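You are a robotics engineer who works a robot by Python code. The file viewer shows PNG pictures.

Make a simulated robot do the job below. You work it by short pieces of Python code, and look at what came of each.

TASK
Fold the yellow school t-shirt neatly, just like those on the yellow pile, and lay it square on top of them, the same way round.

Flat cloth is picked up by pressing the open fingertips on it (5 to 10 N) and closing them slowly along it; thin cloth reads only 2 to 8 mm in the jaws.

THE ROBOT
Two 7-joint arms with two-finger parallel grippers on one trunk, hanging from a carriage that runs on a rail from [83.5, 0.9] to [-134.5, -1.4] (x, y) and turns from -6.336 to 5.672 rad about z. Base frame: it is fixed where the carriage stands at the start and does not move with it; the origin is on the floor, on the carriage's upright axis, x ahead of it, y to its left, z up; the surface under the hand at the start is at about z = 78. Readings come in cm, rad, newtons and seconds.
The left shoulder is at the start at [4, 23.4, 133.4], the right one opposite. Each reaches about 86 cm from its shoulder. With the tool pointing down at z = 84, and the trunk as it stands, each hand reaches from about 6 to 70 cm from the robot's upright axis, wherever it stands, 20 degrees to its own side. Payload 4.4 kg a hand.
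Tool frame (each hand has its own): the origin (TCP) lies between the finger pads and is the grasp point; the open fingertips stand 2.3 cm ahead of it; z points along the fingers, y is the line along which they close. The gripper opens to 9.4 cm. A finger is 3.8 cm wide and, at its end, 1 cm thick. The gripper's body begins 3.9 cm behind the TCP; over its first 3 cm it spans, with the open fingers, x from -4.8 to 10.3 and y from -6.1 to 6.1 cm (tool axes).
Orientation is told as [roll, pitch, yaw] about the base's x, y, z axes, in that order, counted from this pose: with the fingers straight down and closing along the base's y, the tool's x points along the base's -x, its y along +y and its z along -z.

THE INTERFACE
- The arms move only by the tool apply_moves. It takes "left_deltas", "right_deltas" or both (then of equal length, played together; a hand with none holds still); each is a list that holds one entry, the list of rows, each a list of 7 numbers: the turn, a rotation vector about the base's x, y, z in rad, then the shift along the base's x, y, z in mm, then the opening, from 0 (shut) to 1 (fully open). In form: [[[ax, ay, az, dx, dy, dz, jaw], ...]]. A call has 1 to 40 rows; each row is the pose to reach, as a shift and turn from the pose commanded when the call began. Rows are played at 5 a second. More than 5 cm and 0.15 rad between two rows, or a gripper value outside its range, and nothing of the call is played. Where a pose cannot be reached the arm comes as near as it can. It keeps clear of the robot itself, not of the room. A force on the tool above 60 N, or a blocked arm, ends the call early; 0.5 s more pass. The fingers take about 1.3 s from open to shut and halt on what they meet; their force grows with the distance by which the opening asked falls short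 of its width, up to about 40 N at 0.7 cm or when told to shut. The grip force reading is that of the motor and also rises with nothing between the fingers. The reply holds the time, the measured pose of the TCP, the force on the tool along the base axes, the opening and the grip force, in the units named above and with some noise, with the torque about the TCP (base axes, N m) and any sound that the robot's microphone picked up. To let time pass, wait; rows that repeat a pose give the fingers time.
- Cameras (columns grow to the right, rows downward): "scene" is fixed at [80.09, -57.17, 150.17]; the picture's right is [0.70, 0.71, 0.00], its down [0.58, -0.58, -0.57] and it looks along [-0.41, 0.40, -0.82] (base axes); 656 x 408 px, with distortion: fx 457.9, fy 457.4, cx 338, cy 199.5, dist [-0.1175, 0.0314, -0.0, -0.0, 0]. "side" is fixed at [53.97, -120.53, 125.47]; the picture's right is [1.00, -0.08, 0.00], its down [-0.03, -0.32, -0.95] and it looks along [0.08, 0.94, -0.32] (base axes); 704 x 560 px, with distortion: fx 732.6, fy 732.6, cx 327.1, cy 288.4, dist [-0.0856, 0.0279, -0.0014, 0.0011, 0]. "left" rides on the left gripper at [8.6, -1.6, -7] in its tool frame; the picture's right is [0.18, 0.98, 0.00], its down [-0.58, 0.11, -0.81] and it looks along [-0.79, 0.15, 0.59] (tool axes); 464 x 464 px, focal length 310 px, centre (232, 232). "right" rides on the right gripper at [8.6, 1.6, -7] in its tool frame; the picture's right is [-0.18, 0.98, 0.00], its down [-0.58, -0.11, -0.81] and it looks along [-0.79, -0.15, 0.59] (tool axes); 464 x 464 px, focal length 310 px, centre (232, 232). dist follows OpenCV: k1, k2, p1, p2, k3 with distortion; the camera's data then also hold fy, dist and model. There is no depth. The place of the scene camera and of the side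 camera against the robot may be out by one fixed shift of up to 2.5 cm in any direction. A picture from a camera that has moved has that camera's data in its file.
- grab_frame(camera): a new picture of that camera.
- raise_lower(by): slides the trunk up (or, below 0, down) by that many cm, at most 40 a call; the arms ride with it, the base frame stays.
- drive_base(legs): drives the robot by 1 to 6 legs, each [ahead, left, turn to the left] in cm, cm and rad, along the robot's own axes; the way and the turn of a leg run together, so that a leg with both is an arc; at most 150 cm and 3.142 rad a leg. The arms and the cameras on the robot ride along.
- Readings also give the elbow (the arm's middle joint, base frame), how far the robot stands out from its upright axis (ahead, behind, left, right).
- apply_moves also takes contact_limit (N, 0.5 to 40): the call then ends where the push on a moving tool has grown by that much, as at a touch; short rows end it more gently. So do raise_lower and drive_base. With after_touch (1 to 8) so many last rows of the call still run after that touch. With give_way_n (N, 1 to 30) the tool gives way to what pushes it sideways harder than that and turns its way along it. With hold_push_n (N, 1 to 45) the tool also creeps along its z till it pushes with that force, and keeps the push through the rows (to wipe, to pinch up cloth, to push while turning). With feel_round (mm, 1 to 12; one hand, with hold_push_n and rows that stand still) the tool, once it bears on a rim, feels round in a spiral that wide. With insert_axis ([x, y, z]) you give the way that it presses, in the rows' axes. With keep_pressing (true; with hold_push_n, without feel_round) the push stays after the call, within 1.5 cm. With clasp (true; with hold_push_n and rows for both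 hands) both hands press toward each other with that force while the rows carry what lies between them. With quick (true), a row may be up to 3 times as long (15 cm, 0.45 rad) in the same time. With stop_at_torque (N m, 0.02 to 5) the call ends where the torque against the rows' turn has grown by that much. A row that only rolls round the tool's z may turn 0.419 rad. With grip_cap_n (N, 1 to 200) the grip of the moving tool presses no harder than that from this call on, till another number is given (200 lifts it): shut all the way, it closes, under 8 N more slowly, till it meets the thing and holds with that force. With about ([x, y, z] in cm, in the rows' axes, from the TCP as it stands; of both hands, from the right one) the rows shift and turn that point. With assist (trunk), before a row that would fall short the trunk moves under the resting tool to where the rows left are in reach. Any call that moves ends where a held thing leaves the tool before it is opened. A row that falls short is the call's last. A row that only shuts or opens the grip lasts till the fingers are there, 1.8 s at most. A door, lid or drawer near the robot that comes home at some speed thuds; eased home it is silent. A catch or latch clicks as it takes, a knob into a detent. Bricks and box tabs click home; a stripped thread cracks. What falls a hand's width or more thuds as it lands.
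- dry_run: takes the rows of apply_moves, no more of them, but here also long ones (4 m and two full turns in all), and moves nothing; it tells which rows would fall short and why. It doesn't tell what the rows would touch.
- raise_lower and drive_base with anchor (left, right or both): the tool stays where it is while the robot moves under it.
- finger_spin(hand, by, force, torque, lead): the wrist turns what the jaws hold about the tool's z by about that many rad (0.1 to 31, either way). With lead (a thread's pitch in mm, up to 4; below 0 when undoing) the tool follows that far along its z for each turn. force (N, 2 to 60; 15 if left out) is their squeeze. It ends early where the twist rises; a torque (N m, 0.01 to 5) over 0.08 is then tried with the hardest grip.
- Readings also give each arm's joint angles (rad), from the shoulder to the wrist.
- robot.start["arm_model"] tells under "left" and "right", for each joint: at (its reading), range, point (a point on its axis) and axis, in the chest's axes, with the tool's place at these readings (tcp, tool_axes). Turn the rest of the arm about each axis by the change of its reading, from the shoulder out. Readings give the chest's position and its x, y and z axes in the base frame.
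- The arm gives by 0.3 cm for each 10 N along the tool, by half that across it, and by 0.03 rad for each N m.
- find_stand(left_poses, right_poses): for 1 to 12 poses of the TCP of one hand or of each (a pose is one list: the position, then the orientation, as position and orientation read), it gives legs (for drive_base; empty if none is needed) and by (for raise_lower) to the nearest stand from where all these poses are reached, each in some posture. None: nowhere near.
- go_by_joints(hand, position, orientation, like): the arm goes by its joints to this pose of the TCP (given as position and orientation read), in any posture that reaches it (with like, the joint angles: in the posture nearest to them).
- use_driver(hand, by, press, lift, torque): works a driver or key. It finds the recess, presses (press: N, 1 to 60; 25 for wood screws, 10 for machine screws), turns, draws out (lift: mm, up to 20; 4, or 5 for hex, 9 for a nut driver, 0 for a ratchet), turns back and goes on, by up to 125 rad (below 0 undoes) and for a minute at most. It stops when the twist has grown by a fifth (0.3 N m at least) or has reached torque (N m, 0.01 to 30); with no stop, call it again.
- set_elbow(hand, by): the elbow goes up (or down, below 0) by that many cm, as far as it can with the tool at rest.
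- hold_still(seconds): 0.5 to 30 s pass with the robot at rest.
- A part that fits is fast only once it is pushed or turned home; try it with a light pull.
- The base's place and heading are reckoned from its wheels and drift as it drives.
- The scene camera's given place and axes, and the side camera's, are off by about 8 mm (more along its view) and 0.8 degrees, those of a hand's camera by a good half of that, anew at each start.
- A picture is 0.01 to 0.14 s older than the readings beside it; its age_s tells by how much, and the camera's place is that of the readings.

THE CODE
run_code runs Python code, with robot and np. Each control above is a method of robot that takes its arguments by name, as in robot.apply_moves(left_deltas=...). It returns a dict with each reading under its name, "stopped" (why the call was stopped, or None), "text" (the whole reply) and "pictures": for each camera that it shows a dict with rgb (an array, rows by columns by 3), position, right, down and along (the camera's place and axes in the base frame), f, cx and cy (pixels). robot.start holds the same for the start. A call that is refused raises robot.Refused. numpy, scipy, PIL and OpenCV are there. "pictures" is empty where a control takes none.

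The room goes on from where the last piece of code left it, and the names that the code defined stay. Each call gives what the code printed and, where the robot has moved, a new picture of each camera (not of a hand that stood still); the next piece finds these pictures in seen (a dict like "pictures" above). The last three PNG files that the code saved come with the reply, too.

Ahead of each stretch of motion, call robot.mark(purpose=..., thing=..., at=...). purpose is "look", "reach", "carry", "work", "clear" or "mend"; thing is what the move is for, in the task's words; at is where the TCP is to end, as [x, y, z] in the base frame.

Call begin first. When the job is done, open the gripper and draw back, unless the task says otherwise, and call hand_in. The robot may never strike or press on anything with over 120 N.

Request:
begin()

```text
The code runs in /workdir/runs/start0.
time_s: 0.0
left_position: [44.89, 0.26, 102.58]
left_orientation: [0.0, 0.002, 0.002]
left_wrist_force: [0.0, 0.0, 0.0]
left_ft_torque: [0.0, 0.0, 0.0]
left_width: 9.4
left_grasp_force: 0.0
left_joint angles: [0.74, 0.168, -0.963, 1.773, 0.763, -2.009, 1.154]
left_elbow: [30.5, 27.2, 107.0]
right_position: [40.9, -40.34, 102.52]
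right_orientation: [-0.002, 0.0, 0.002]
right_wrist_force: [0.0, 0.0, 0.0]
right_ft_torque: [0.0, 0.0, 0.0]
right_width: 9.4
right_grasp_force: 0.0
right_joint angles: [0.337, 1.117, -0.489, 2.005, 1.134, -1.649, 0.602]
right_elbow: [12.5, -56.4, 117.5]
trunk travel left (down, up): [-47.1, 29.9]
robot x, y, heading: [0.1, -0.04, 0.001]
stands out: [50.0, 9.0, 34.0, 65.0]
chest position: [-0.0, 0.0, 133.37]
chest axes: [[1.0, 0.0, 0.0], [0.0, 1.0, 0.0], [0.0, 0.0, 1.0]]
at 0 s; pictures: scene, right, left, side
```

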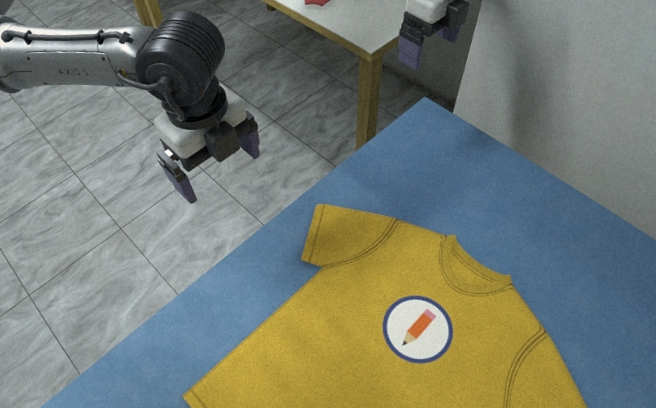

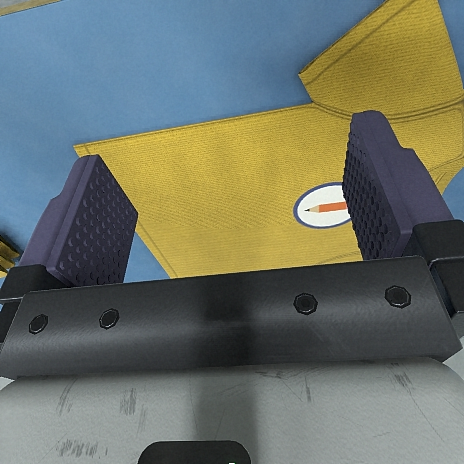

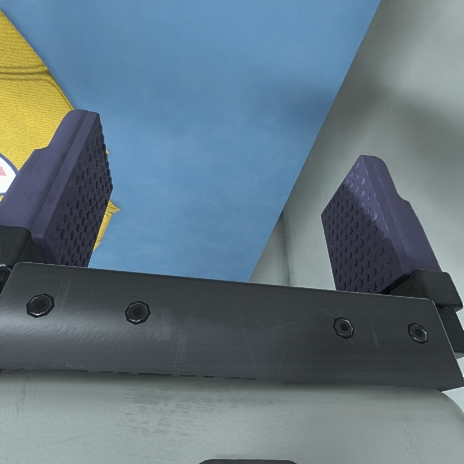

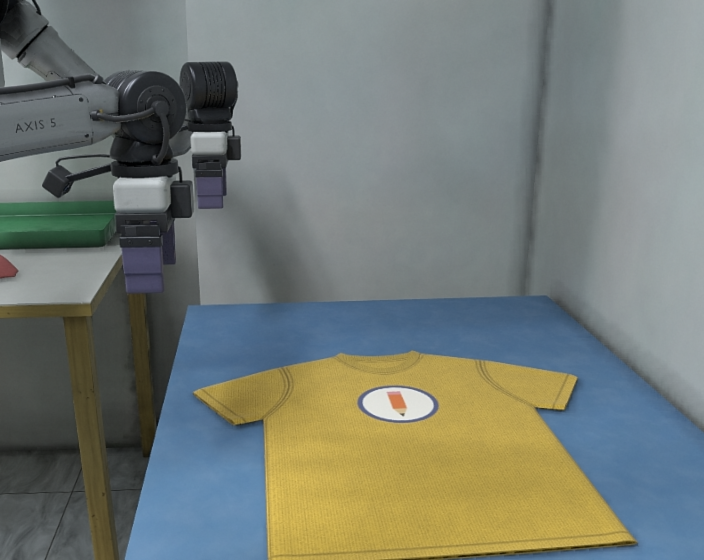

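```python
import cv2, numpy as np, json
from PIL import Image
print(robot.start.keys())
for k,v in robot.start['pictures'].items():
    print(k,{a:(b if a!='rgb' else b.shape) for a,b in v.items()})
print(robot.start['arm_model'])
def save(p,name,s=2):
    im=Image.fromarray(p['rgb']); im=im.resize((im.width*s,im.height*s),Image.LANCZOS); im.save(name)
P0=robot.start['pictures']
save(P0['right'],'r0.png',2); save(P0['side'],'s0.png',2); save(P0['scene'],'c0.png',2)
```

```text
dict_keys(['stopped', 'text', 'time_s', 'left_position', 'left_orientation', 'left_wrist_force', 'left_ft_torque', 'left_width', 'left_grasp_force', 'left_joint angles', 'left_elbow', 'right_position', 'right_orientation', 'right_wrist_force', 'right_ft_torque', 'right_width', 'right_grasp_force', 'right_joint angles', 'right_elbow', 'trunk travel left (down, up)', 'robot x, y, heading', 'stands out', 'chest position', 'chest axes', 'pictures', 'arm_model'])
scene {'position': array([ 80.09, -57.17, 150.17]), 'right': array([0.705 , 0.7092, 0.    ]), 'down': array([ 0.5809, -0.5775, -0.5736]), 'along': array([-0.4067,  0.4044, -0.8192]), 'f': 457.9, 'cx': 338.0, 'cy': 199.5, 'fy': 457.4, 'dist': array([-0.1175,  0.0314, -0.    , -0.    ,  0.    ]), 'model': 'radial', 'age_s': 0.037, 'rgb': (408, 656, 3)}
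right {'position': array([ 32.39, -38.73, 109.58]), 'right': array([ 1.836e-01,  9.830e-01, -5.000e-04]), 'down': array([ 0.5805, -0.108 ,  0.8071]), 'along': array([ 0.7934, -0.1484, -0.5904]), 'f': 310.3, 'cx': 232.0, 'cy': 232.0, 'age_s': 0.05, 'rgb': (464, 464, 3)}
left {'position': array([ 36.26,  -1.47, 109.47]), 'right': array([-1.854e-01,  9.826e-01,  2.000e-04]), 'down': array([0.5813, 0.1095, 0.8062]), 'along': array([ 0.7922,  0.1495, -0.5916]), 'f': 310.3, 'cx': 232.0, 'cy': 232.0, 'age_s': 0.053, 'rgb': (464, 464, 3)}
side {'position': array([  53.97, -120.53,  125.47]), 'right': array([ 0.9966, -0.0822,  0.    ]), 'down': array([-0.0263, -0.3186, -0.9475]), 'along': array([ 0.0779,  0.9443, -0.3197]), 'f': 732.6, 'cx': 327.1, 'cy': 288.4, 'fy': 732.6, 'dist': array([-0.0856,  0.0279, -0.0014,  0.0011,  0.    ]), 'model': 'radial', 'age_s': 0.053, 'rgb': (560, 704, 3)}
{'left': {'at': [0.74072, 0.16808, -0.96342, 1.77378, 0.76253, -2.00957, 1.15331], 'range': [[-1.15192, 2.96706], [-0.40143, 2.56563], [-2.56563, 2.56563], [0.03491, 2.51327], [-2.86234, 2.86234], [-2.00713, 2.00713], [-3.00197, 3.00197]], 'point': [[4.0, 16.14, 0.0], [4.0, 23.44, 0.0], [11.47, 25.31, -8.17], [30.52, 27.17, -26.36], [36.73, 18.56, -23.99], [44.9, 0.26, -14.59], [44.9, 0.26, -20.09]], 'axis': [[0.0, -1.0, 0.0], [0.738, 0.0, 0.6748], [-0.6653, -0.1673, 0.7276], [-0.5416, -0.5627, -0.6246], [-0.3692, 0.8267, -0.4246], [-0.9133, -0.4073, 0.0011], [0.0011, 0.0003, 1.0]], 'slides': [False, False, False, False, False, False, False], 'tcp': [44.89, 0.26, -30.79], 'tool_axes': [[-1.0, -0.002, 0.0011], [-0.002, 1.0, -0.0003], [-0.0011, -0.0003, -1.0]]}, 'right': {'at': [0.33632, 1.11614, -0.48869, 2.00521, 1.13377, -1.64899, 0.60161], 'range': [[-1.15192, 2.96706], [-0.40143, 2.56563],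 [-2.56563, 2.56563], [0.03491, 2.51327], [-2.86234, 2.86234], [-2.00713, 2.00713], [-3.00197, 3.00197]], 'point': [[4.0, -16.14, 0.0], [4.0, -23.43, 0.0], [5.63, -33.53, -4.66], [12.47, -56.44, -15.86], [22.72, -52.83, -16.36], [40.89, -40.32, -14.65], [40.89, -40.32, -20.15]], 'axis': [[0.0, -1.0, 0.0], [-0.944, 0.0, -0.33], [0.1449, -0.8984, -0.4145], [0.1814, -0.3877, 0.9038], [0.8213, 0.5652, 0.0776], [0.5668, -0.8238, 0.0011], [0.0002, -0.0012, -1.0]], 'slides': [False, False, False, False, False, False, False], 'tcp': [40.9, -40.34, -30.85], 'tool_axes': [[-1.0, -0.001, -0.0002], [-0.001, 1.0, -0.0012], [0.0002, -0.0012, -1.0]]}}
at 0 s; pictures: r0.png, s0.png, c0.png
```

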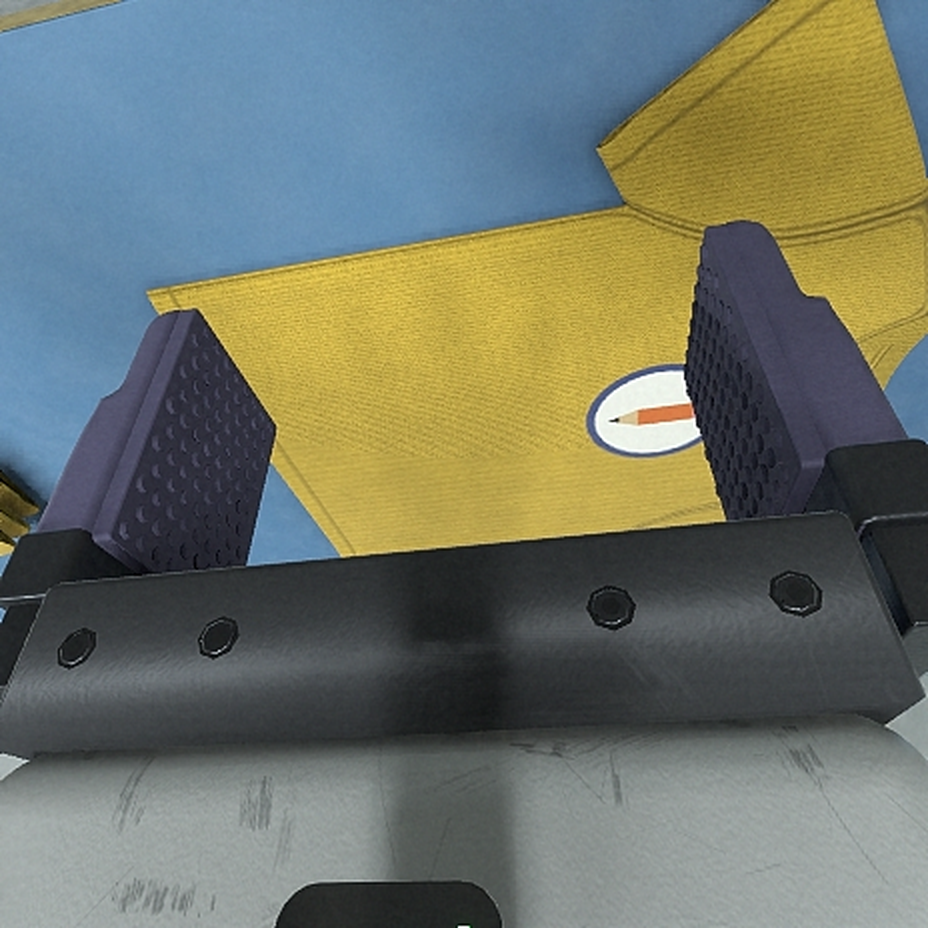

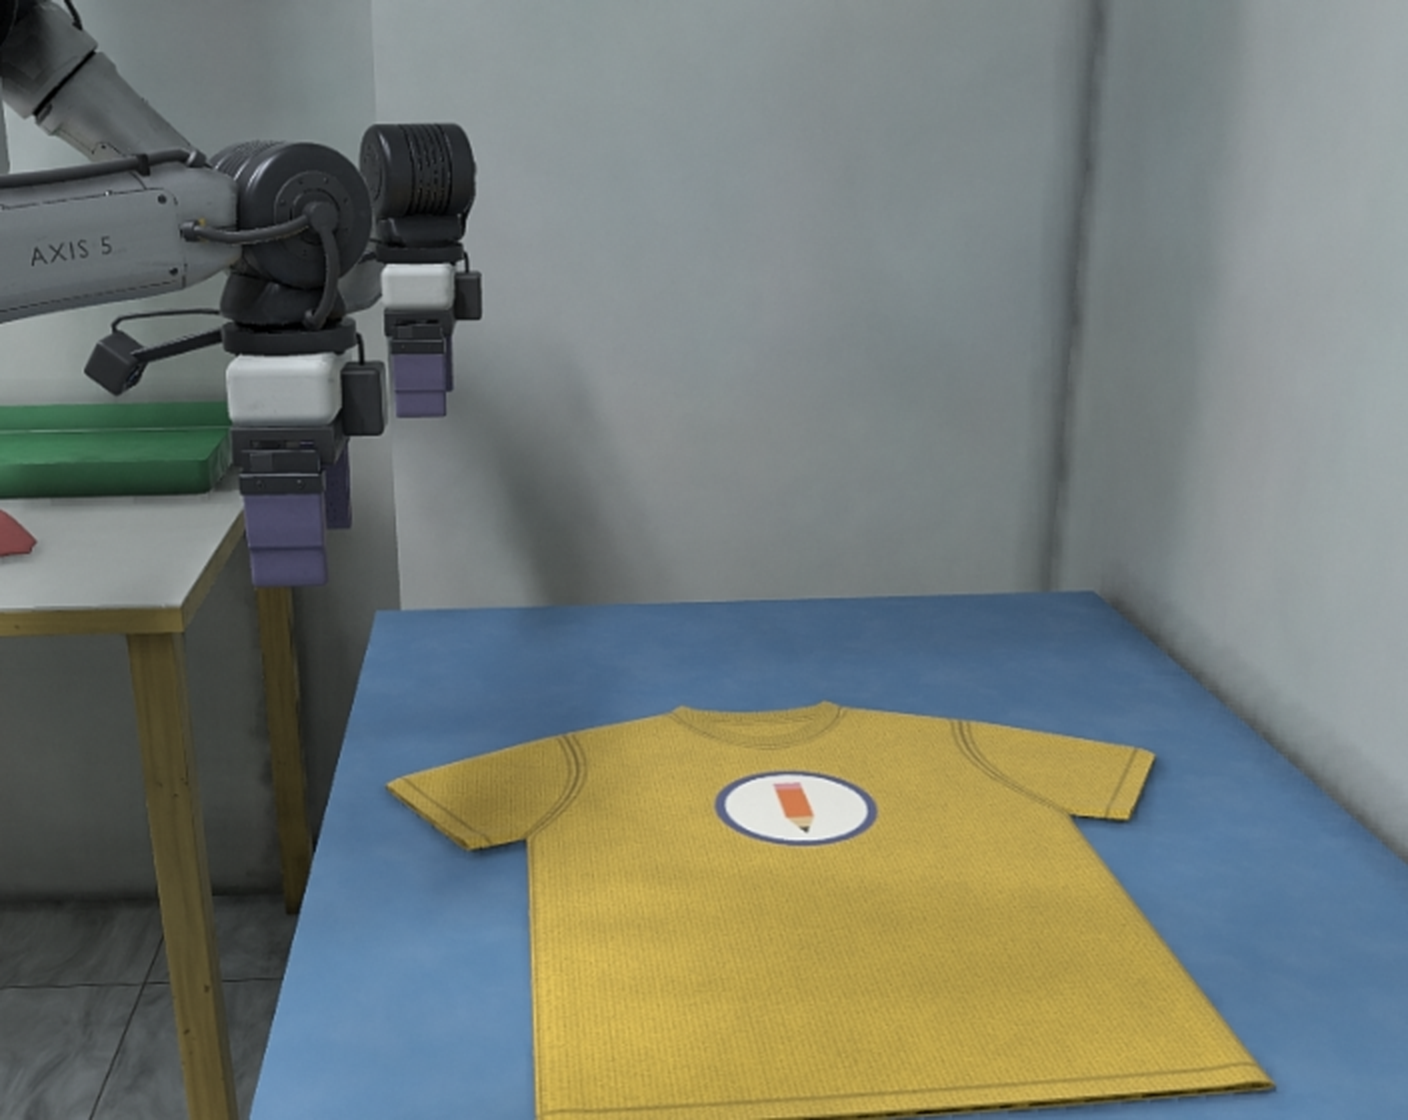

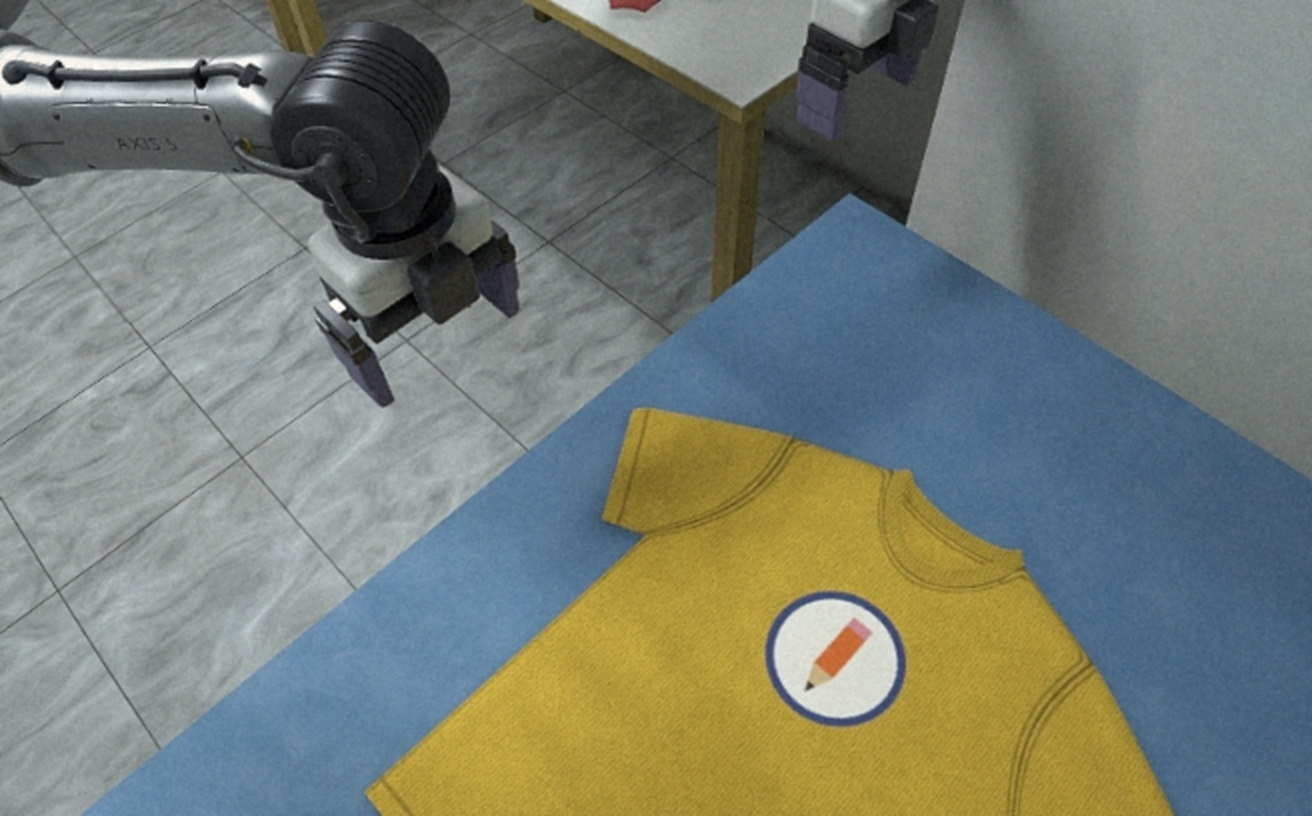

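```python
def proj(p,X):
    X=np.asarray(X,float); d=X-p['position']
    z=d@p['along']; x=(d@p['right'])/z; y=(d@p['down'])/z
    if 'dist' in p and p['dist'] is not None:
        k1,k2,p1,p2,k3=p['dist']; r2=x*x+y*y; f=1+k1*r2+k2*r2*r2+k3*r2**3
        xd=x*f+2*p1*x*y+p2*(r2+2*x*x); yd=y*f+p1*(r2+2*y*y)+2*p2*x*y
        x,y=xd,yd
    u=p['f']*x+p['cx']; v=p.get('fy',p['f'])*y+p['cy']
    u=np.where(z>0,u,-1e4)
    return np.stack([u,v],-1)
def ray(p,uv):
    u,v=uv
    x=(u-p['cx'])/p['f']; y=(v-p['cy'])/p.get('fy',p['f'])
    if 'dist' in p and p['dist'] is not None:
        K=np.array([[p['f'],0,p['cx']],[0,p.get('fy',p['f']),p['cy']],[0,0,1]])
        x,y=cv2.undistortPointsIter(np.array([[[u,v]]],float),K,np.array(p['dist'],float),None,None,(3,50,1e-9))[0,0]
    d=p['along']+x*p['right']+y*p['down']
    return d/np.linalg.norm(d)
def hit(p,uv,z):
    d=ray(p,uv); t=(z-p['position'][2])/d[2]; return p['position']+t*d
def tri(obs):
    A=np.zeros((3,3)); b=np.zeros(3)
    for p,uv in obs:
        d=ray(p,uv); M=np.eye(3)-np.outer(d,d); A+=M; b+=M@p['position']
    X=np.linalg.solve(A,b)
    return X,[float(np.linalg.norm(np.cross(X-p['position'],ray(p,uv)))) for p,uv in obs]
def top(p,z,xr=(25,115),yr=(-115,15),s=8,grid=10,name=None):
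    # view from above: +x up, +y left
    xs=np.arange(xr[1],xr[0],-1/s); ys=np.arange(yr[1],yr[0],-1/s)
    Y,X=np.meshgrid(ys,xs)
    uv=proj(p,np.stack([X,Y,np.full_like(X,z)],-1)).astype(np.float32)
    im=cv2.remap(p['rgb'],uv[...,0],uv[...,1],cv2.INTER_CUBIC)
    im=np.ascontiguousarray(im)
    if grid:
        ov=im.copy()
        for x in range(int(np.ceil(xr[0]/grid))*grid,int(xr[1])+1,grid):
            r=int(round((xr[1]-x)*s)); cv2.line(ov,(0,r),(im.shape[1],r),(255,255,255),1)
        for y in range(int(np.ceil(yr[0]/grid))*grid,int(yr[1])+1,grid):
            c=int(round((yr[1]-y)*s)); cv2.line(ov,(c,0),(c,im.shape[0]),(255,255,255),1)
        im=cv2.addWeighted(ov,0.4,im,0.6,0)
        for x in range(int(np.ceil(xr[0]/grid))*grid,int(xr[1])+1,grid):
            r=int(round((xr[1]-x)*s)); cv2.putText(im,str(x),(2,r-2),0,0.45,(255,60,60),1)
        for y in range(int(np.ceil(yr[0]/grid))*grid,int(yr[1])+1,grid):
            c=int(round((yr[1]-y)*s)); cv2.putText(im,str(y),(c+2,12),0,0.45,(255,60,60),1)
    if name: Image.fromarray(im).save(name)
    return im
for k in ['scene','side','right']:
    top(P0[k],78,name=f't_{k}.png')
S,C,R,L=P0['side'],P0['scene'],P0['right'],P0['left']
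print('sleeve near top',tri([(S,(194,392.5)),(C,(317,204))]))
print('sleeve near low',tri([(S,(235,425)),(C,(301.5,260)),(R,(299,74))]))
print('armpit near',tri([(S,(263.5,420)),(C,(321,267)),(R,(313,103))]))
print('hem near',tri([(C,(183,396)),(R,(73.5,146))]))
print('pencil tip',tri([(S,(403,416)),(C,(402.5,345.5)),(R,(304,210.5))]))
print('collar n',tri([(S,(340,353)),(C,(454,234.5))]))
print('collar f',tri([(S,(415,350.5)),(C,(510.5,275.5))]))
print('table corner',tri([(S,(188,305.5)),(C,(425,96.5))]))
```

```text
sleeve near top (array([ 42.52712509, -25.29736232,  78.17455609]), [0.2327764433713802, 0.23277644337137204])
sleeve near low (array([ 49.04761409, -35.20548475,  78.15089369]), [0.15524127856144546, 0.15114160435012935, 0.2675478267870671])
armpit near (array([ 52.59928899, -33.73227026,  78.03944758]), [0.18550186870631358, 0.2129946422979059, 0.27387230888117264])
hem near (array([ 53.5585864 , -63.68678943,  77.38983028]), [0.4052079949176666, 0.40520799491765397])
pencil tip (array([ 71.45476907, -34.32744874,  77.88083694]), [0.1557256759434185, 0.17867133975508676, 0.12751261655979856])
collar n (array([ 64.92700205, -11.73340344,  77.55606334]), [0.12905098727315548, 0.12905098727316944])
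collar f (array([ 77.31264917, -11.23813434,  77.33827369]), [0.19944505300425971, 0.19944505300430249])
table corner (array([37.88179376, 13.47685616, 77.54778665]), [0.29916708706586403, 0.29916708706585343])
at 0 s; pictures: t_scene.png, t_side.png, t_right.png
```

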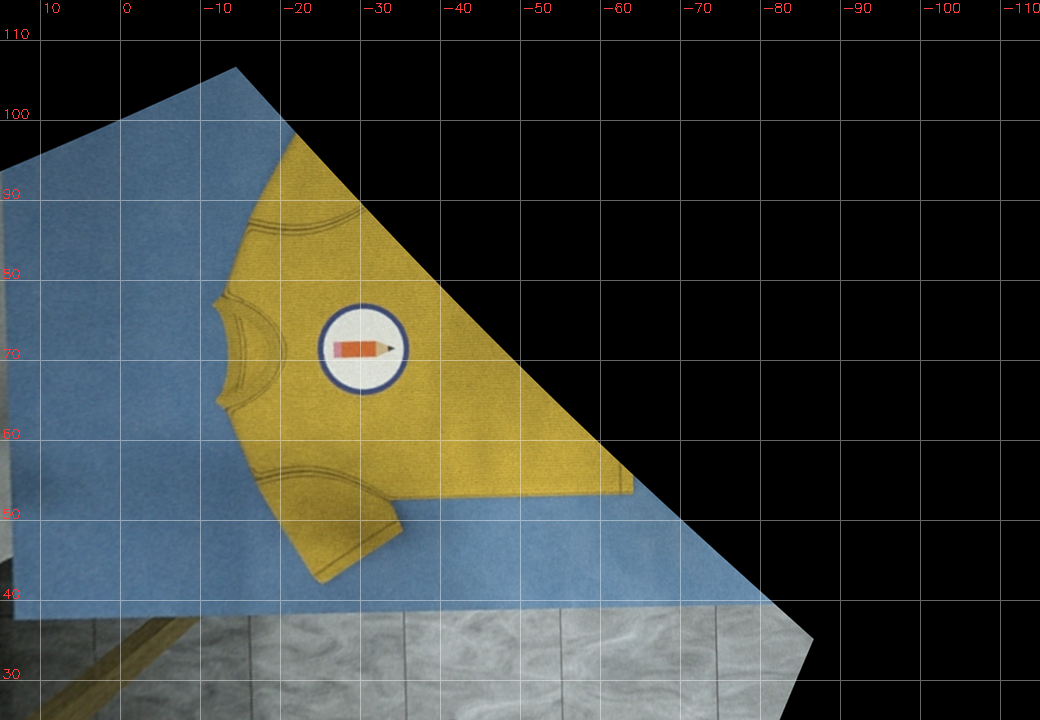

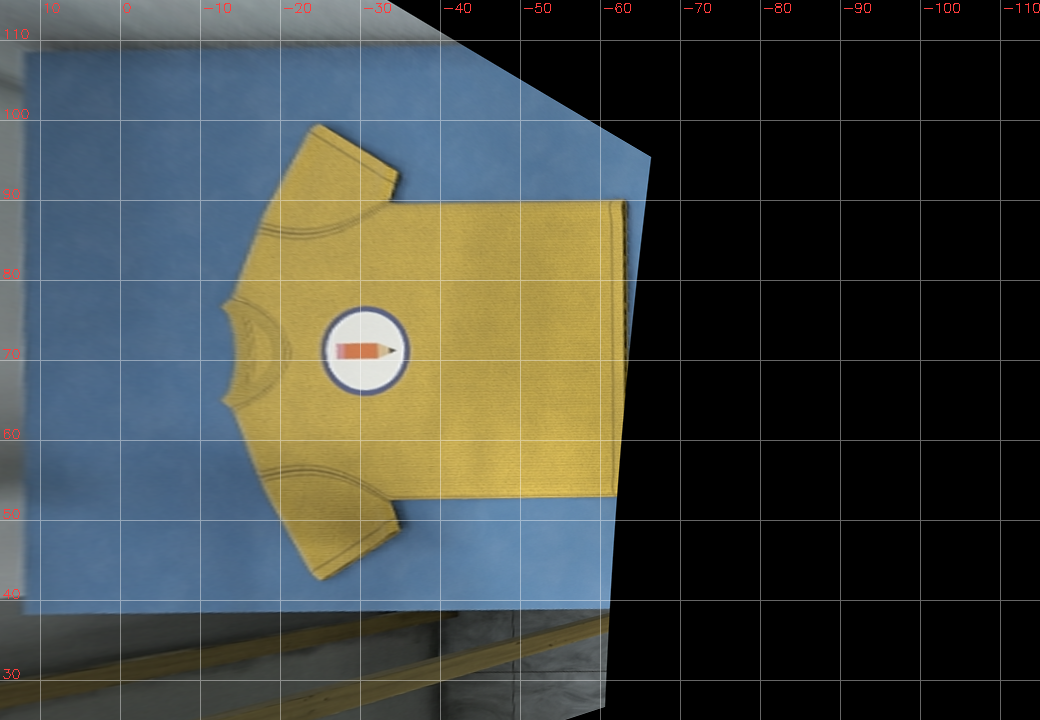

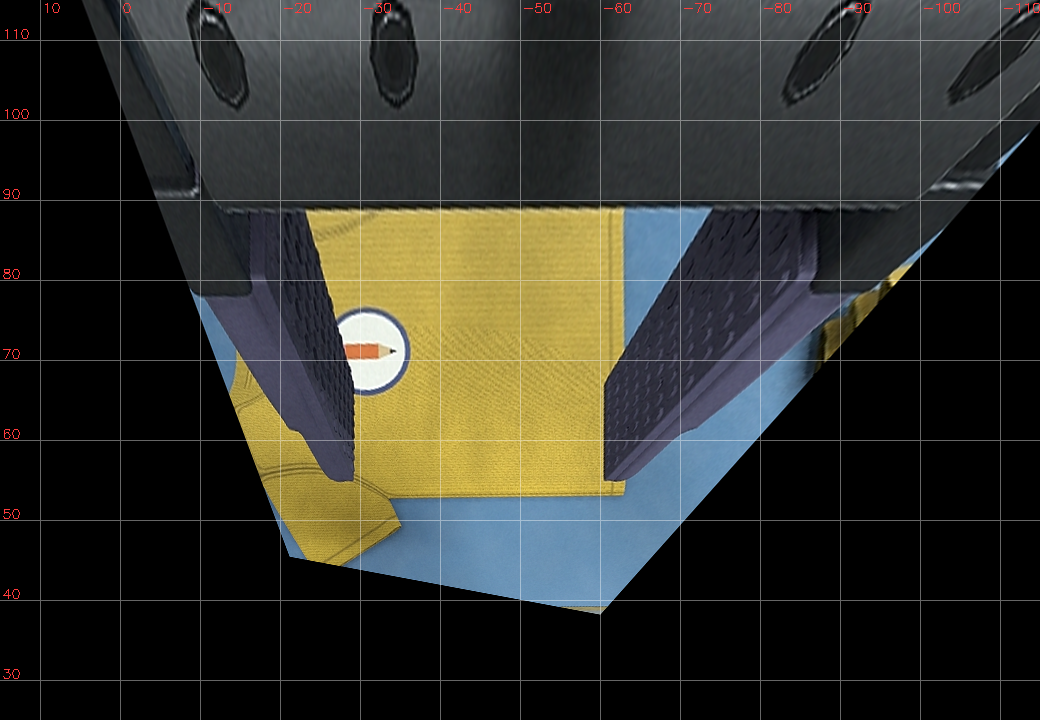

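```python
from scipy.spatial.transform import Rotation as Ro, Slerp
R0=np.diag([-1.,1,-1])
def Rof(o): return Ro.from_euler('xyz',o).as_matrix()@R0
def oof(Rm): return Ro.from_matrix(Rm@R0).as_euler('xyz')
def RR(yaw,out=0,side=0):
    # yaw about z; out: fingers lean toward the hand's forward (away from camera); side: lean about forward axis
    return (Ro.from_euler('z',yaw)*Ro.from_euler('y',-out)*Ro.from_euler('x',side)).as_matrix()@R0
st=dict(robot.start)
cmd={h:[np.array(st[h+'_position'],float),Rof(st[h+'_orientation']),1.0] for h in ('left','right')}
def sync(r,hands=('left','right')):
    for h in hands:
        cmd[h][0]=np.array(r[h+'_position'],float); cmd[h][1]=Rof(r[h+'_orientation'])
def rows_of(h,poses):
    p0,Rm0,_=cmd[h]
    return [list(map(float,list(Ro.from_matrix(Rm@Rm0.T).as_rotvec())+list((np.array(p)-p0)*10)+[j])) for p,Rm,j in poses]
def seg(a,b,n=None,vmax=4.0,wmax=0.12,ease=True):
    pa,Ra,ja=a; pb,Rb,jb=b
    pa=np.array(pa,float); pb=np.array(pb,float)
    rv=Ro.from_matrix(Rb@Ra.T).as_rotvec()
    if n is None: n=max(1,int(np.ceil(max(np.linalg.norm(pb-pa)/vmax,np.linalg.norm(rv)/wmax)*(1.3 if ease else 1))))
    out=[]
    for i in range(1,n+1):
        t=i/n
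        if ease: t=0.4*t+0.6*(3*t*t-2*t**3)
        out.append((pa+(pb-pa)*t,Ro.from_rotvec(rv*t).as_matrix()@Ra,ja+(jb-ja)*t))
    return out
def brief(r):
    print('t',r['time_s'],'stopped',r['stopped'])
    for h in ('left','right'):
        print(h,r[h+'_position'],r[h+'_orientation'],'F',r[h+'_wrist_force'],'w',r[h+'_width'],'g',r[h+'_grasp_force'],'elb',r[h+'_elbow'])
def play(L=None,R=None,dry=False,quiet=False,**kw):
    global st
    a={}
    if L is not None and R is not None:
        n=max(len(L),len(R)); L=L+[L[-1]]*(n-len(L)); R=R+[R[-1]]*(n-len(R))
    if L is not None: a['left_deltas']=[rows_of('left',L)]
    if R is not None: a['right_deltas']=[rows_of('right',R)]
    if dry:
        r=robot.dry_run(**a); print(r['text']); return r
    r=robot.apply_moves(**a,**kw); st=r
    for h,P in (('left',L),('right',R)):
        if P is None: continue
        cmd[h]=[np.array(P[-1][0],float),P[-1][1],P[-1][2]]
        if r['stopped'] or 'hold_push_n' in kw or np.linalg.norm(cmd[h][0]-r[h+'_position'])>1.0: sync(r,(h,))
    if not quiet: brief(r)
    return r
tgt=([50,-74,108],RR(-0.65,0.30),1.0)
path=seg(cmd['right'],tgt)
print(len(path)); play(R=path,dry=True)
```

```text
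12
every row is in reach
at 0 s; pictures: scene, side
```

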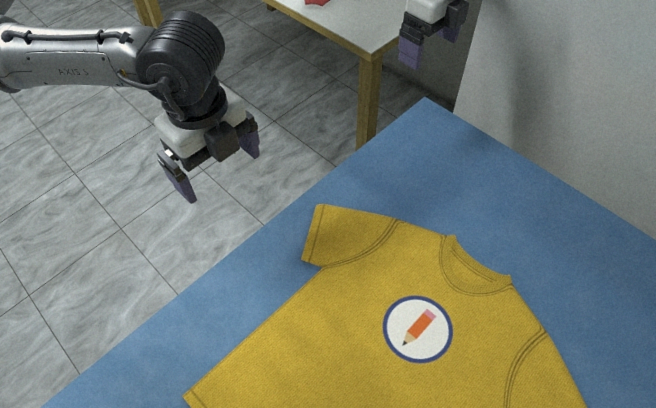

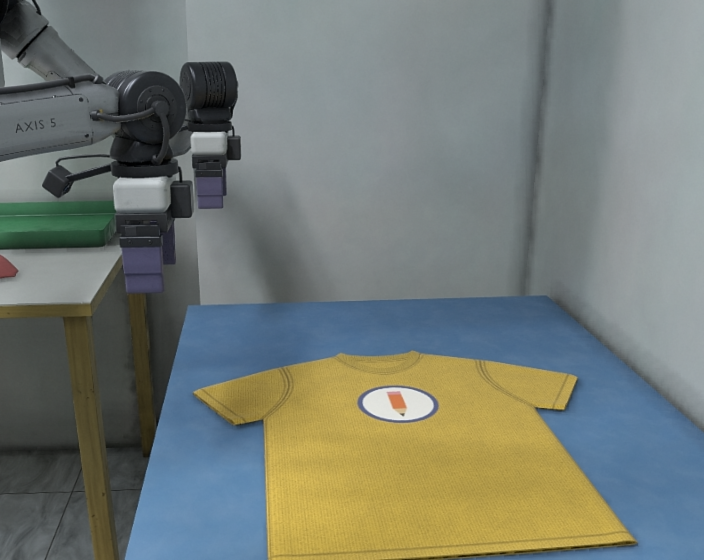

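```python
robot.mark(purpose="look",thing="yellow pile",at=[50,-74,108])
r=play(R=path)
PA=robot.grab_frame(camera='right')['pictures']['right']
save(PA,'a.png',2)
top(PA,82,xr=(30,115),yr=(-140,-55),s=10,name='ta.png');
```

```text
t 2.9 stopped None
left [44.88, 0.25, 102.58] [0.0, 0.002, 0.002] F [-0.3, -0.4, -1.0] w 9.4 g 0.0 elb [30.5, 27.2, 107.0]
right [49.97, -74.01, 108.01] [-0.002, -0.3, -0.647] F [0.9, 0.4, 1.7] w 9.4 g 0.1 elb [16.8, -56.8, 121.7]
at 3 s; pictures: scene, right, side, a.png, ta.png
```

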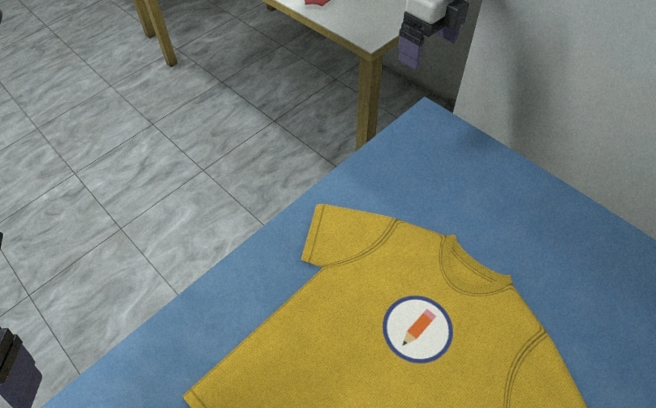

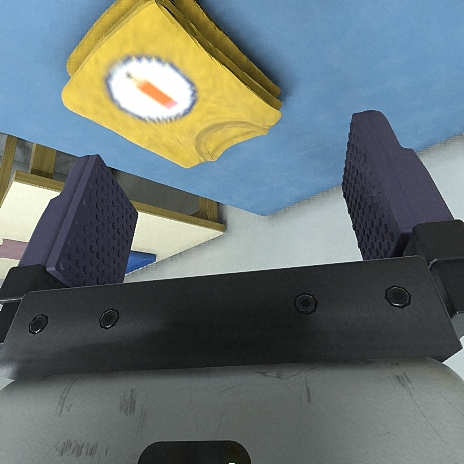

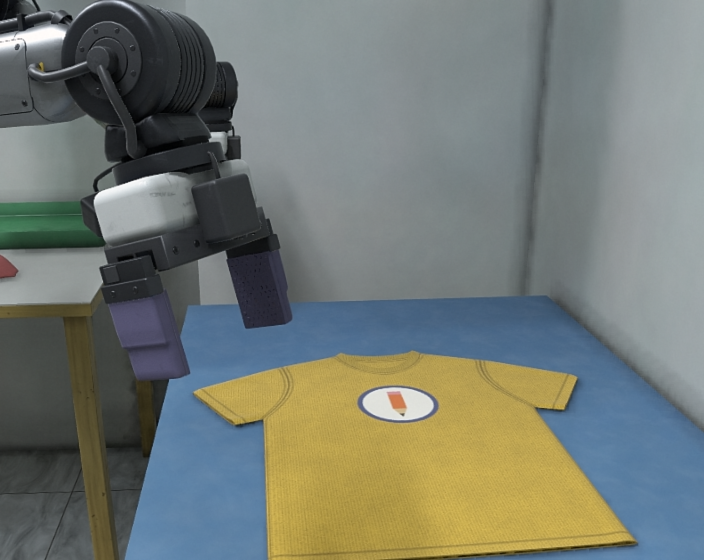

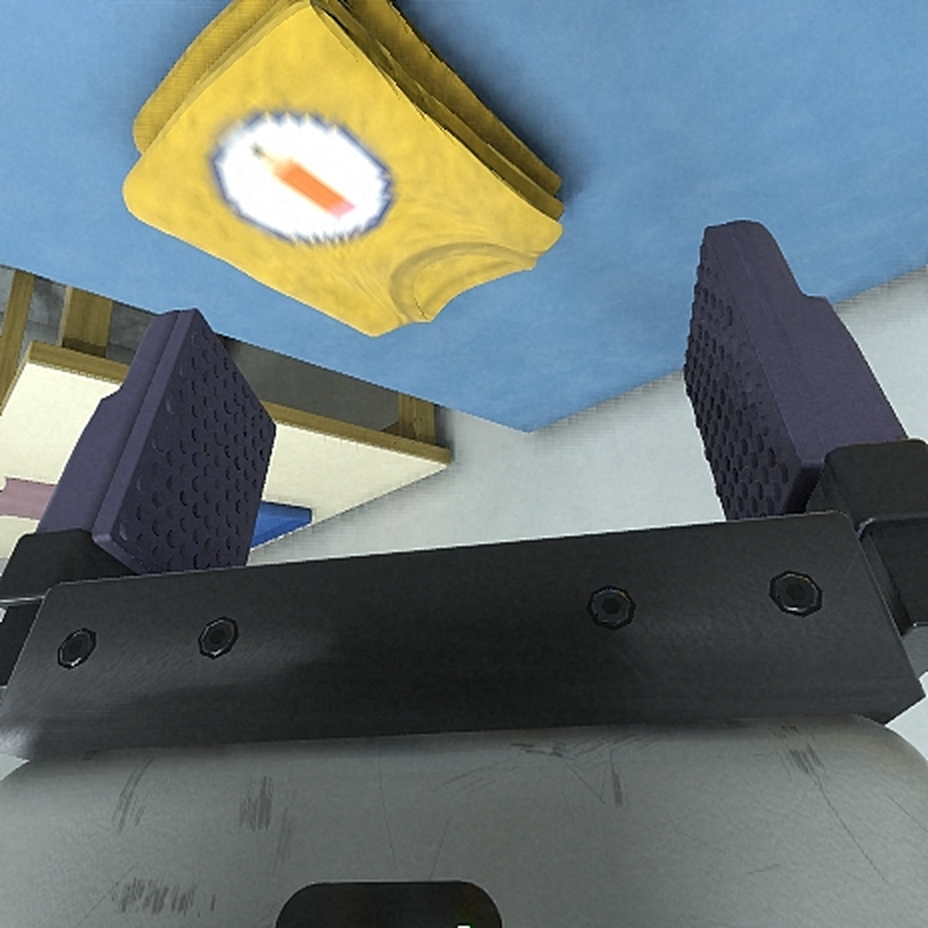

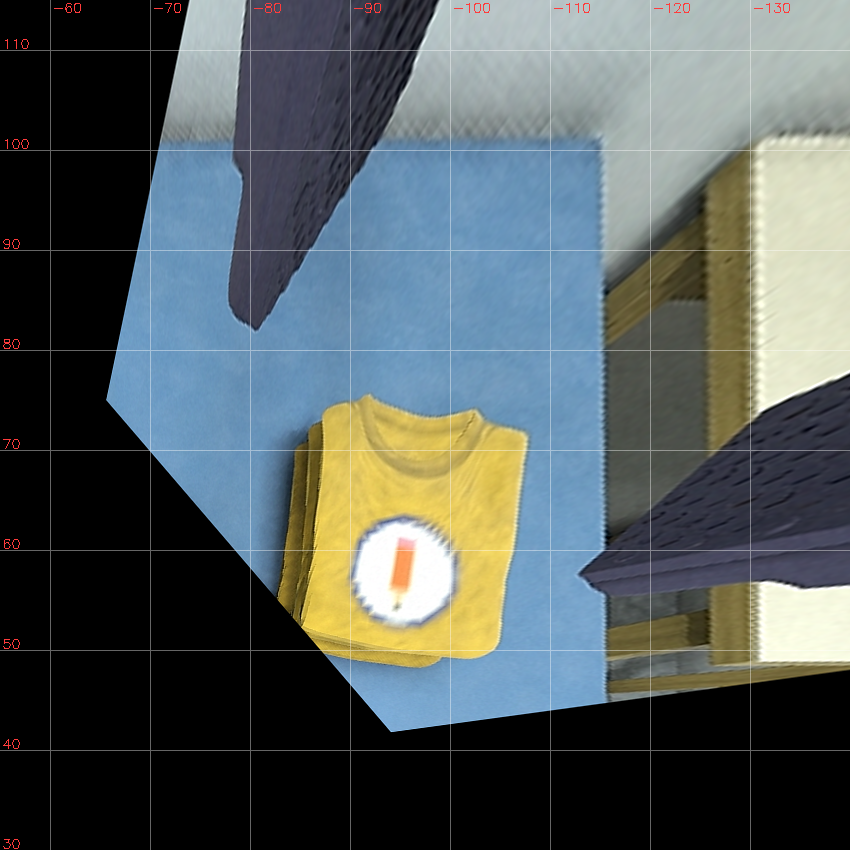

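```python
def avg(cam,n=6):
    ps=[robot.grab_frame(camera=cam)['pictures'][cam] for _ in range(n)]
    p=dict(ps[-1]); p['rgb']=np.mean([q['rgb'].astype(float) for q in ps],0).round().astype(np.uint8); return p
def crop(p,box,s,name,gamma=1.0):
    a=p['rgb']
    if gamma!=1: a=(255*(a/255.)**gamma).astype(np.uint8)
    im=Image.fromarray(a).crop(box); im=im.resize((im.width*s,im.height*s),Image.BICUBIC); im.save(name)
PA=avg('right')
crop(PA,(50,0,300,180),5,'a1.png',0.8)
crop(P0['right'],(0,215,60,295),10,'a2.png',0.7)
top(PA,81.5,xr=(42,82),yr=(-115,-75),s=24,grid=5,name='ta.png');
print(PA['position'])
```

```text
[ 42.84 -66.5  112.2 ]
at 3 s; pictures: a1.png, a2.png, ta.png
```

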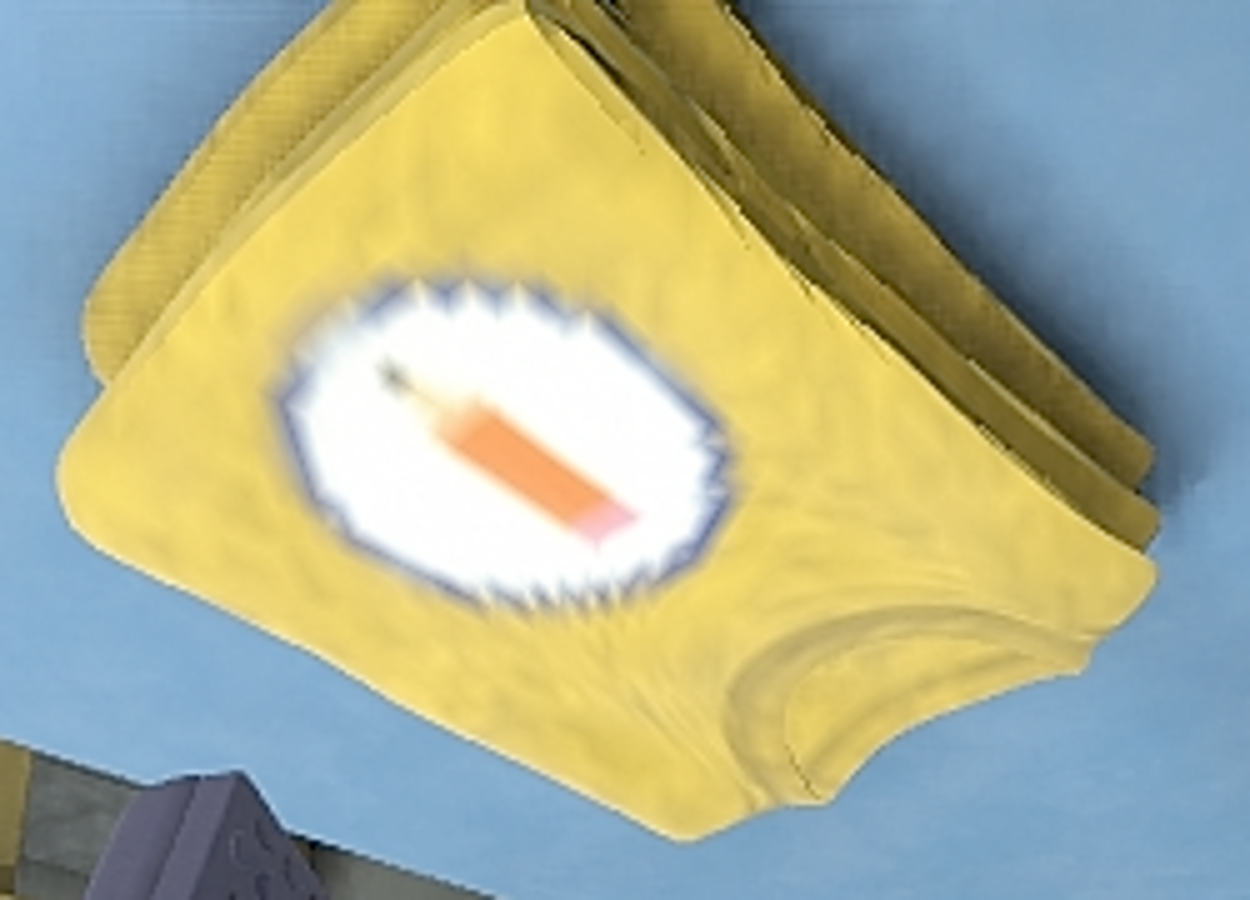

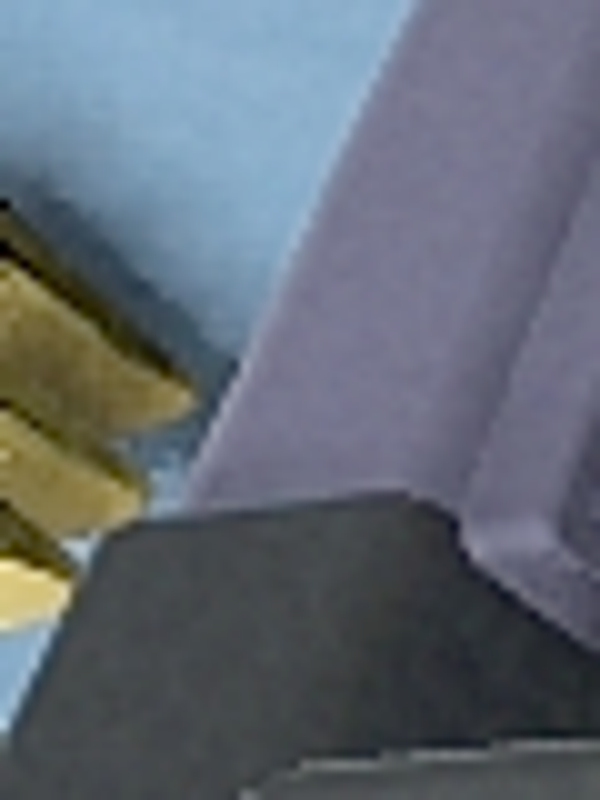

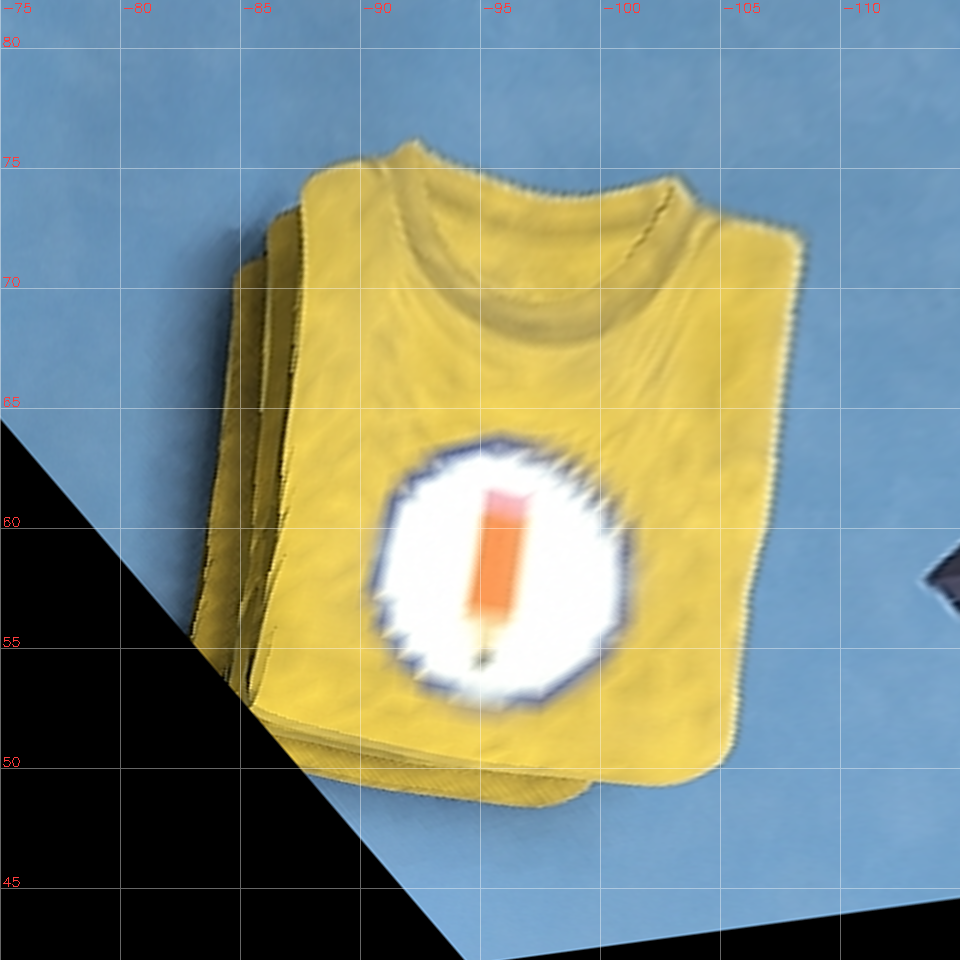

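```python
print('pile top corner',tri([(PA,(281,115)),(P0['right'],(7,273))]))
print('pile mid corner',tri([(PA,(282,104)),(P0['right'],(14.5,264.5))]))
print('pile low corner',tri([(PA,(281,92)),(P0['right'],(19.5,254.5))]))
# wall edge
def vline(obs):
    A=[];b=[]
    for p,uv in obs:
        d=ray(p,uv); n=np.array([-d[1],d[0]]); n/=np.linalg.norm(n); A.append(n); b.append(n@p['position'][:2])
    return np.linalg.lstsq(np.array(A),np.array(b),rcond=None)[0]
print('wall edge',vline([(C,(481,2)),(C,(454,111)),(S,(186,5)),(S,(200,300))]))
print('wall edge via left cam',vline([(L,(380,3)),(L,(284,210)),(S,(186,5)),(S,(200,300))]))
for z in (77.5,):
    print('left cam table edge',hit(L,(380,3),z),hit(L,(284,210),z),hit(L,(250,279),z))
    print('side corner',hit(S,(548,295.5),z),hit(S,(703,428),z))
    print('far corner',hit(PA,(265,216),z),hit(PA,(0,134),z),hit(PA,(340,186),z))
print('white table corner',tri([(S,(92,304)),(C,(370,54))]))
def fs(**k):
    try:
        r=robot.find_stand(**k); print(k,'\n  ->',r['text'])
    except Exception as e: print('ERR',e)
def pose(p,Rm): return [float(v) for v in list(p)+list(oof(Rm))]
fs(right_poses=[pose([62,-97,84],RR(-1.2))])
fs(right_poses=[pose([62,-88,84],RR(-1.2))])
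fs(right_poses=[pose([62,-97,84],RR(-1.2,0.8))])
fs(right_poses=[pose([62,-103,100],RR(-1.4,1.2))])
fs(left_poses=[pose([62,-97,84],RR(-1.6,0.8))])
fs(left_poses=[pose([81,-17,80],RR(-1.57))],right_poses=[pose([81,-60,80],RR(-1.57))])
fs(left_poses=[pose([61,-17,80],RR(-1.57))],right_poses=[pose([61,-60,80],RR(-1.57))])
```

```text
pile top corner (array([ 72.87271167, -86.75873373,  83.07804384]), [0.04885064908975359, 0.04885064908974547])
pile mid corner (array([ 73.33651563, -86.62917121,  81.05104071]), [0.0014356467087134983, 0.0014356467087083327])
pile low corner (array([ 73.35128143, -86.56239499,  78.93422504]), [0.02707867814960516, 0.027078678149634713])
wall edge [39.37644476 26.11105939]
wall edge via left cam [40.91303479  2.06998141]
left cam table edge [43.66390914 13.00902364 77.5       ] [71.7384156  13.62979717 77.5       ] [95.46997949 13.72142776 77.5       ]
side corner [109.38830538  13.02771456  77.5       ] [110.58880632 -40.85443968  77.5       ]
far corner [ 110.12508555 -122.02452398   77.5       ] [  45.21520646 -123.72279506   77.5       ] [110.73887979 -97.71900962  77.5       ]
white table corner (array([18.92808696, 15.33413347, 77.9328271 ]), [0.5846034536377057, 0.5846034536377145])
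{'right_poses': [[62.0, -97.0, 84.0, 0.0, 0.0, -1.2]]} 
  -> legs: None
by: None
{'right_poses': [[62.0, -88.0, 84.0, 0.0, 0.0, -1.2]]} 
  -> legs: [[51.47, 0.54, 0.0]]
by: -30.0
{'right_poses': [[62.0, -97.0, 84.0, 1.1102230246251565e-16, -0.7999999999999999, -1.2000000000000002]]} 
  -> legs: [[45.39, 0.48, 0.0]]
by: -30.0
{'right_poses': [[62.0, -103.0, 100.0, -2.220446049250313e-16, -1.1999999999999997, -1.3999999999999997]]} 
  -> legs: [[45.39, 0.48, 0.0]]
by: -20.0
{'left_poses': [[62.0, -97.0, 84.0, 0.0, -0.8, -1.5999999999999996]]} 
  -> legs: None
by: None
{'left_poses': [[81.0, -17.0, 80.0, 0.0, 0.0, -1.57]], 'right_poses': [[81.0, -60.0, 80.0, 0.0, 0.0, -1.57]]} 
  -> legs: [[43.97, 0.46, 0.0]]
by: -20.0
{'left_poses': [[61.0, -17.0, 80.0, 0.0, 0.0, -1.57]], 'right_poses': [[61.0, -60.0, 80.0, 0.0, 0.0, -1.57]]} 
  -> legs: [[23.28, 0.24, 0.0]]
by: -20.0
at 3 s; pictures: scene, side
```

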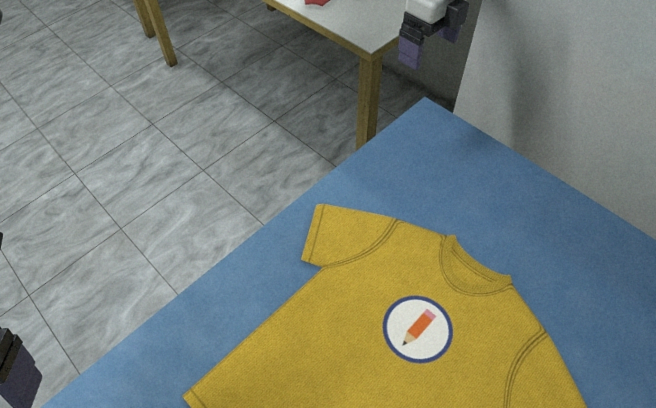

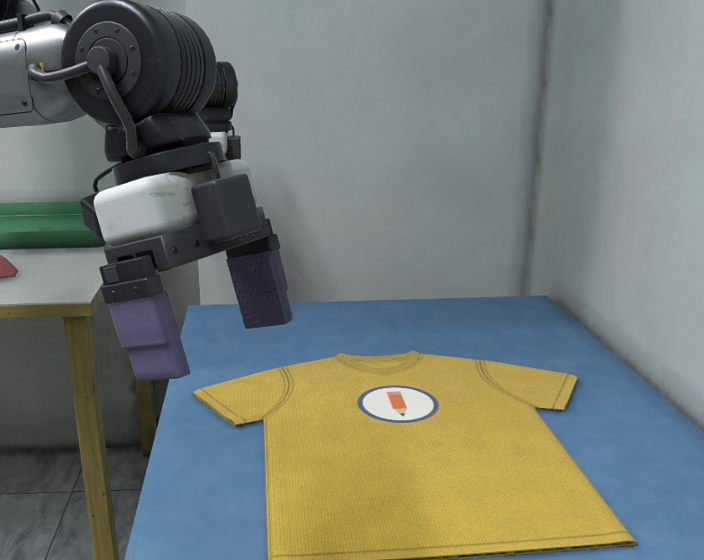

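```python
S=avg('side',8); C=avg('scene',8); L=avg('left',8)
a=np.rot90(L['rgb'],2); Image.fromarray(a).resize((928,928),Image.LANCZOS).save('l.png')
crop(C,(330,0,656,260),4,'c.png',0.6)
crop(S,(0,0,704,560),2,'s.png',0.8)
```

```text
at 3 s; pictures: l.png, c.png, s.png
```

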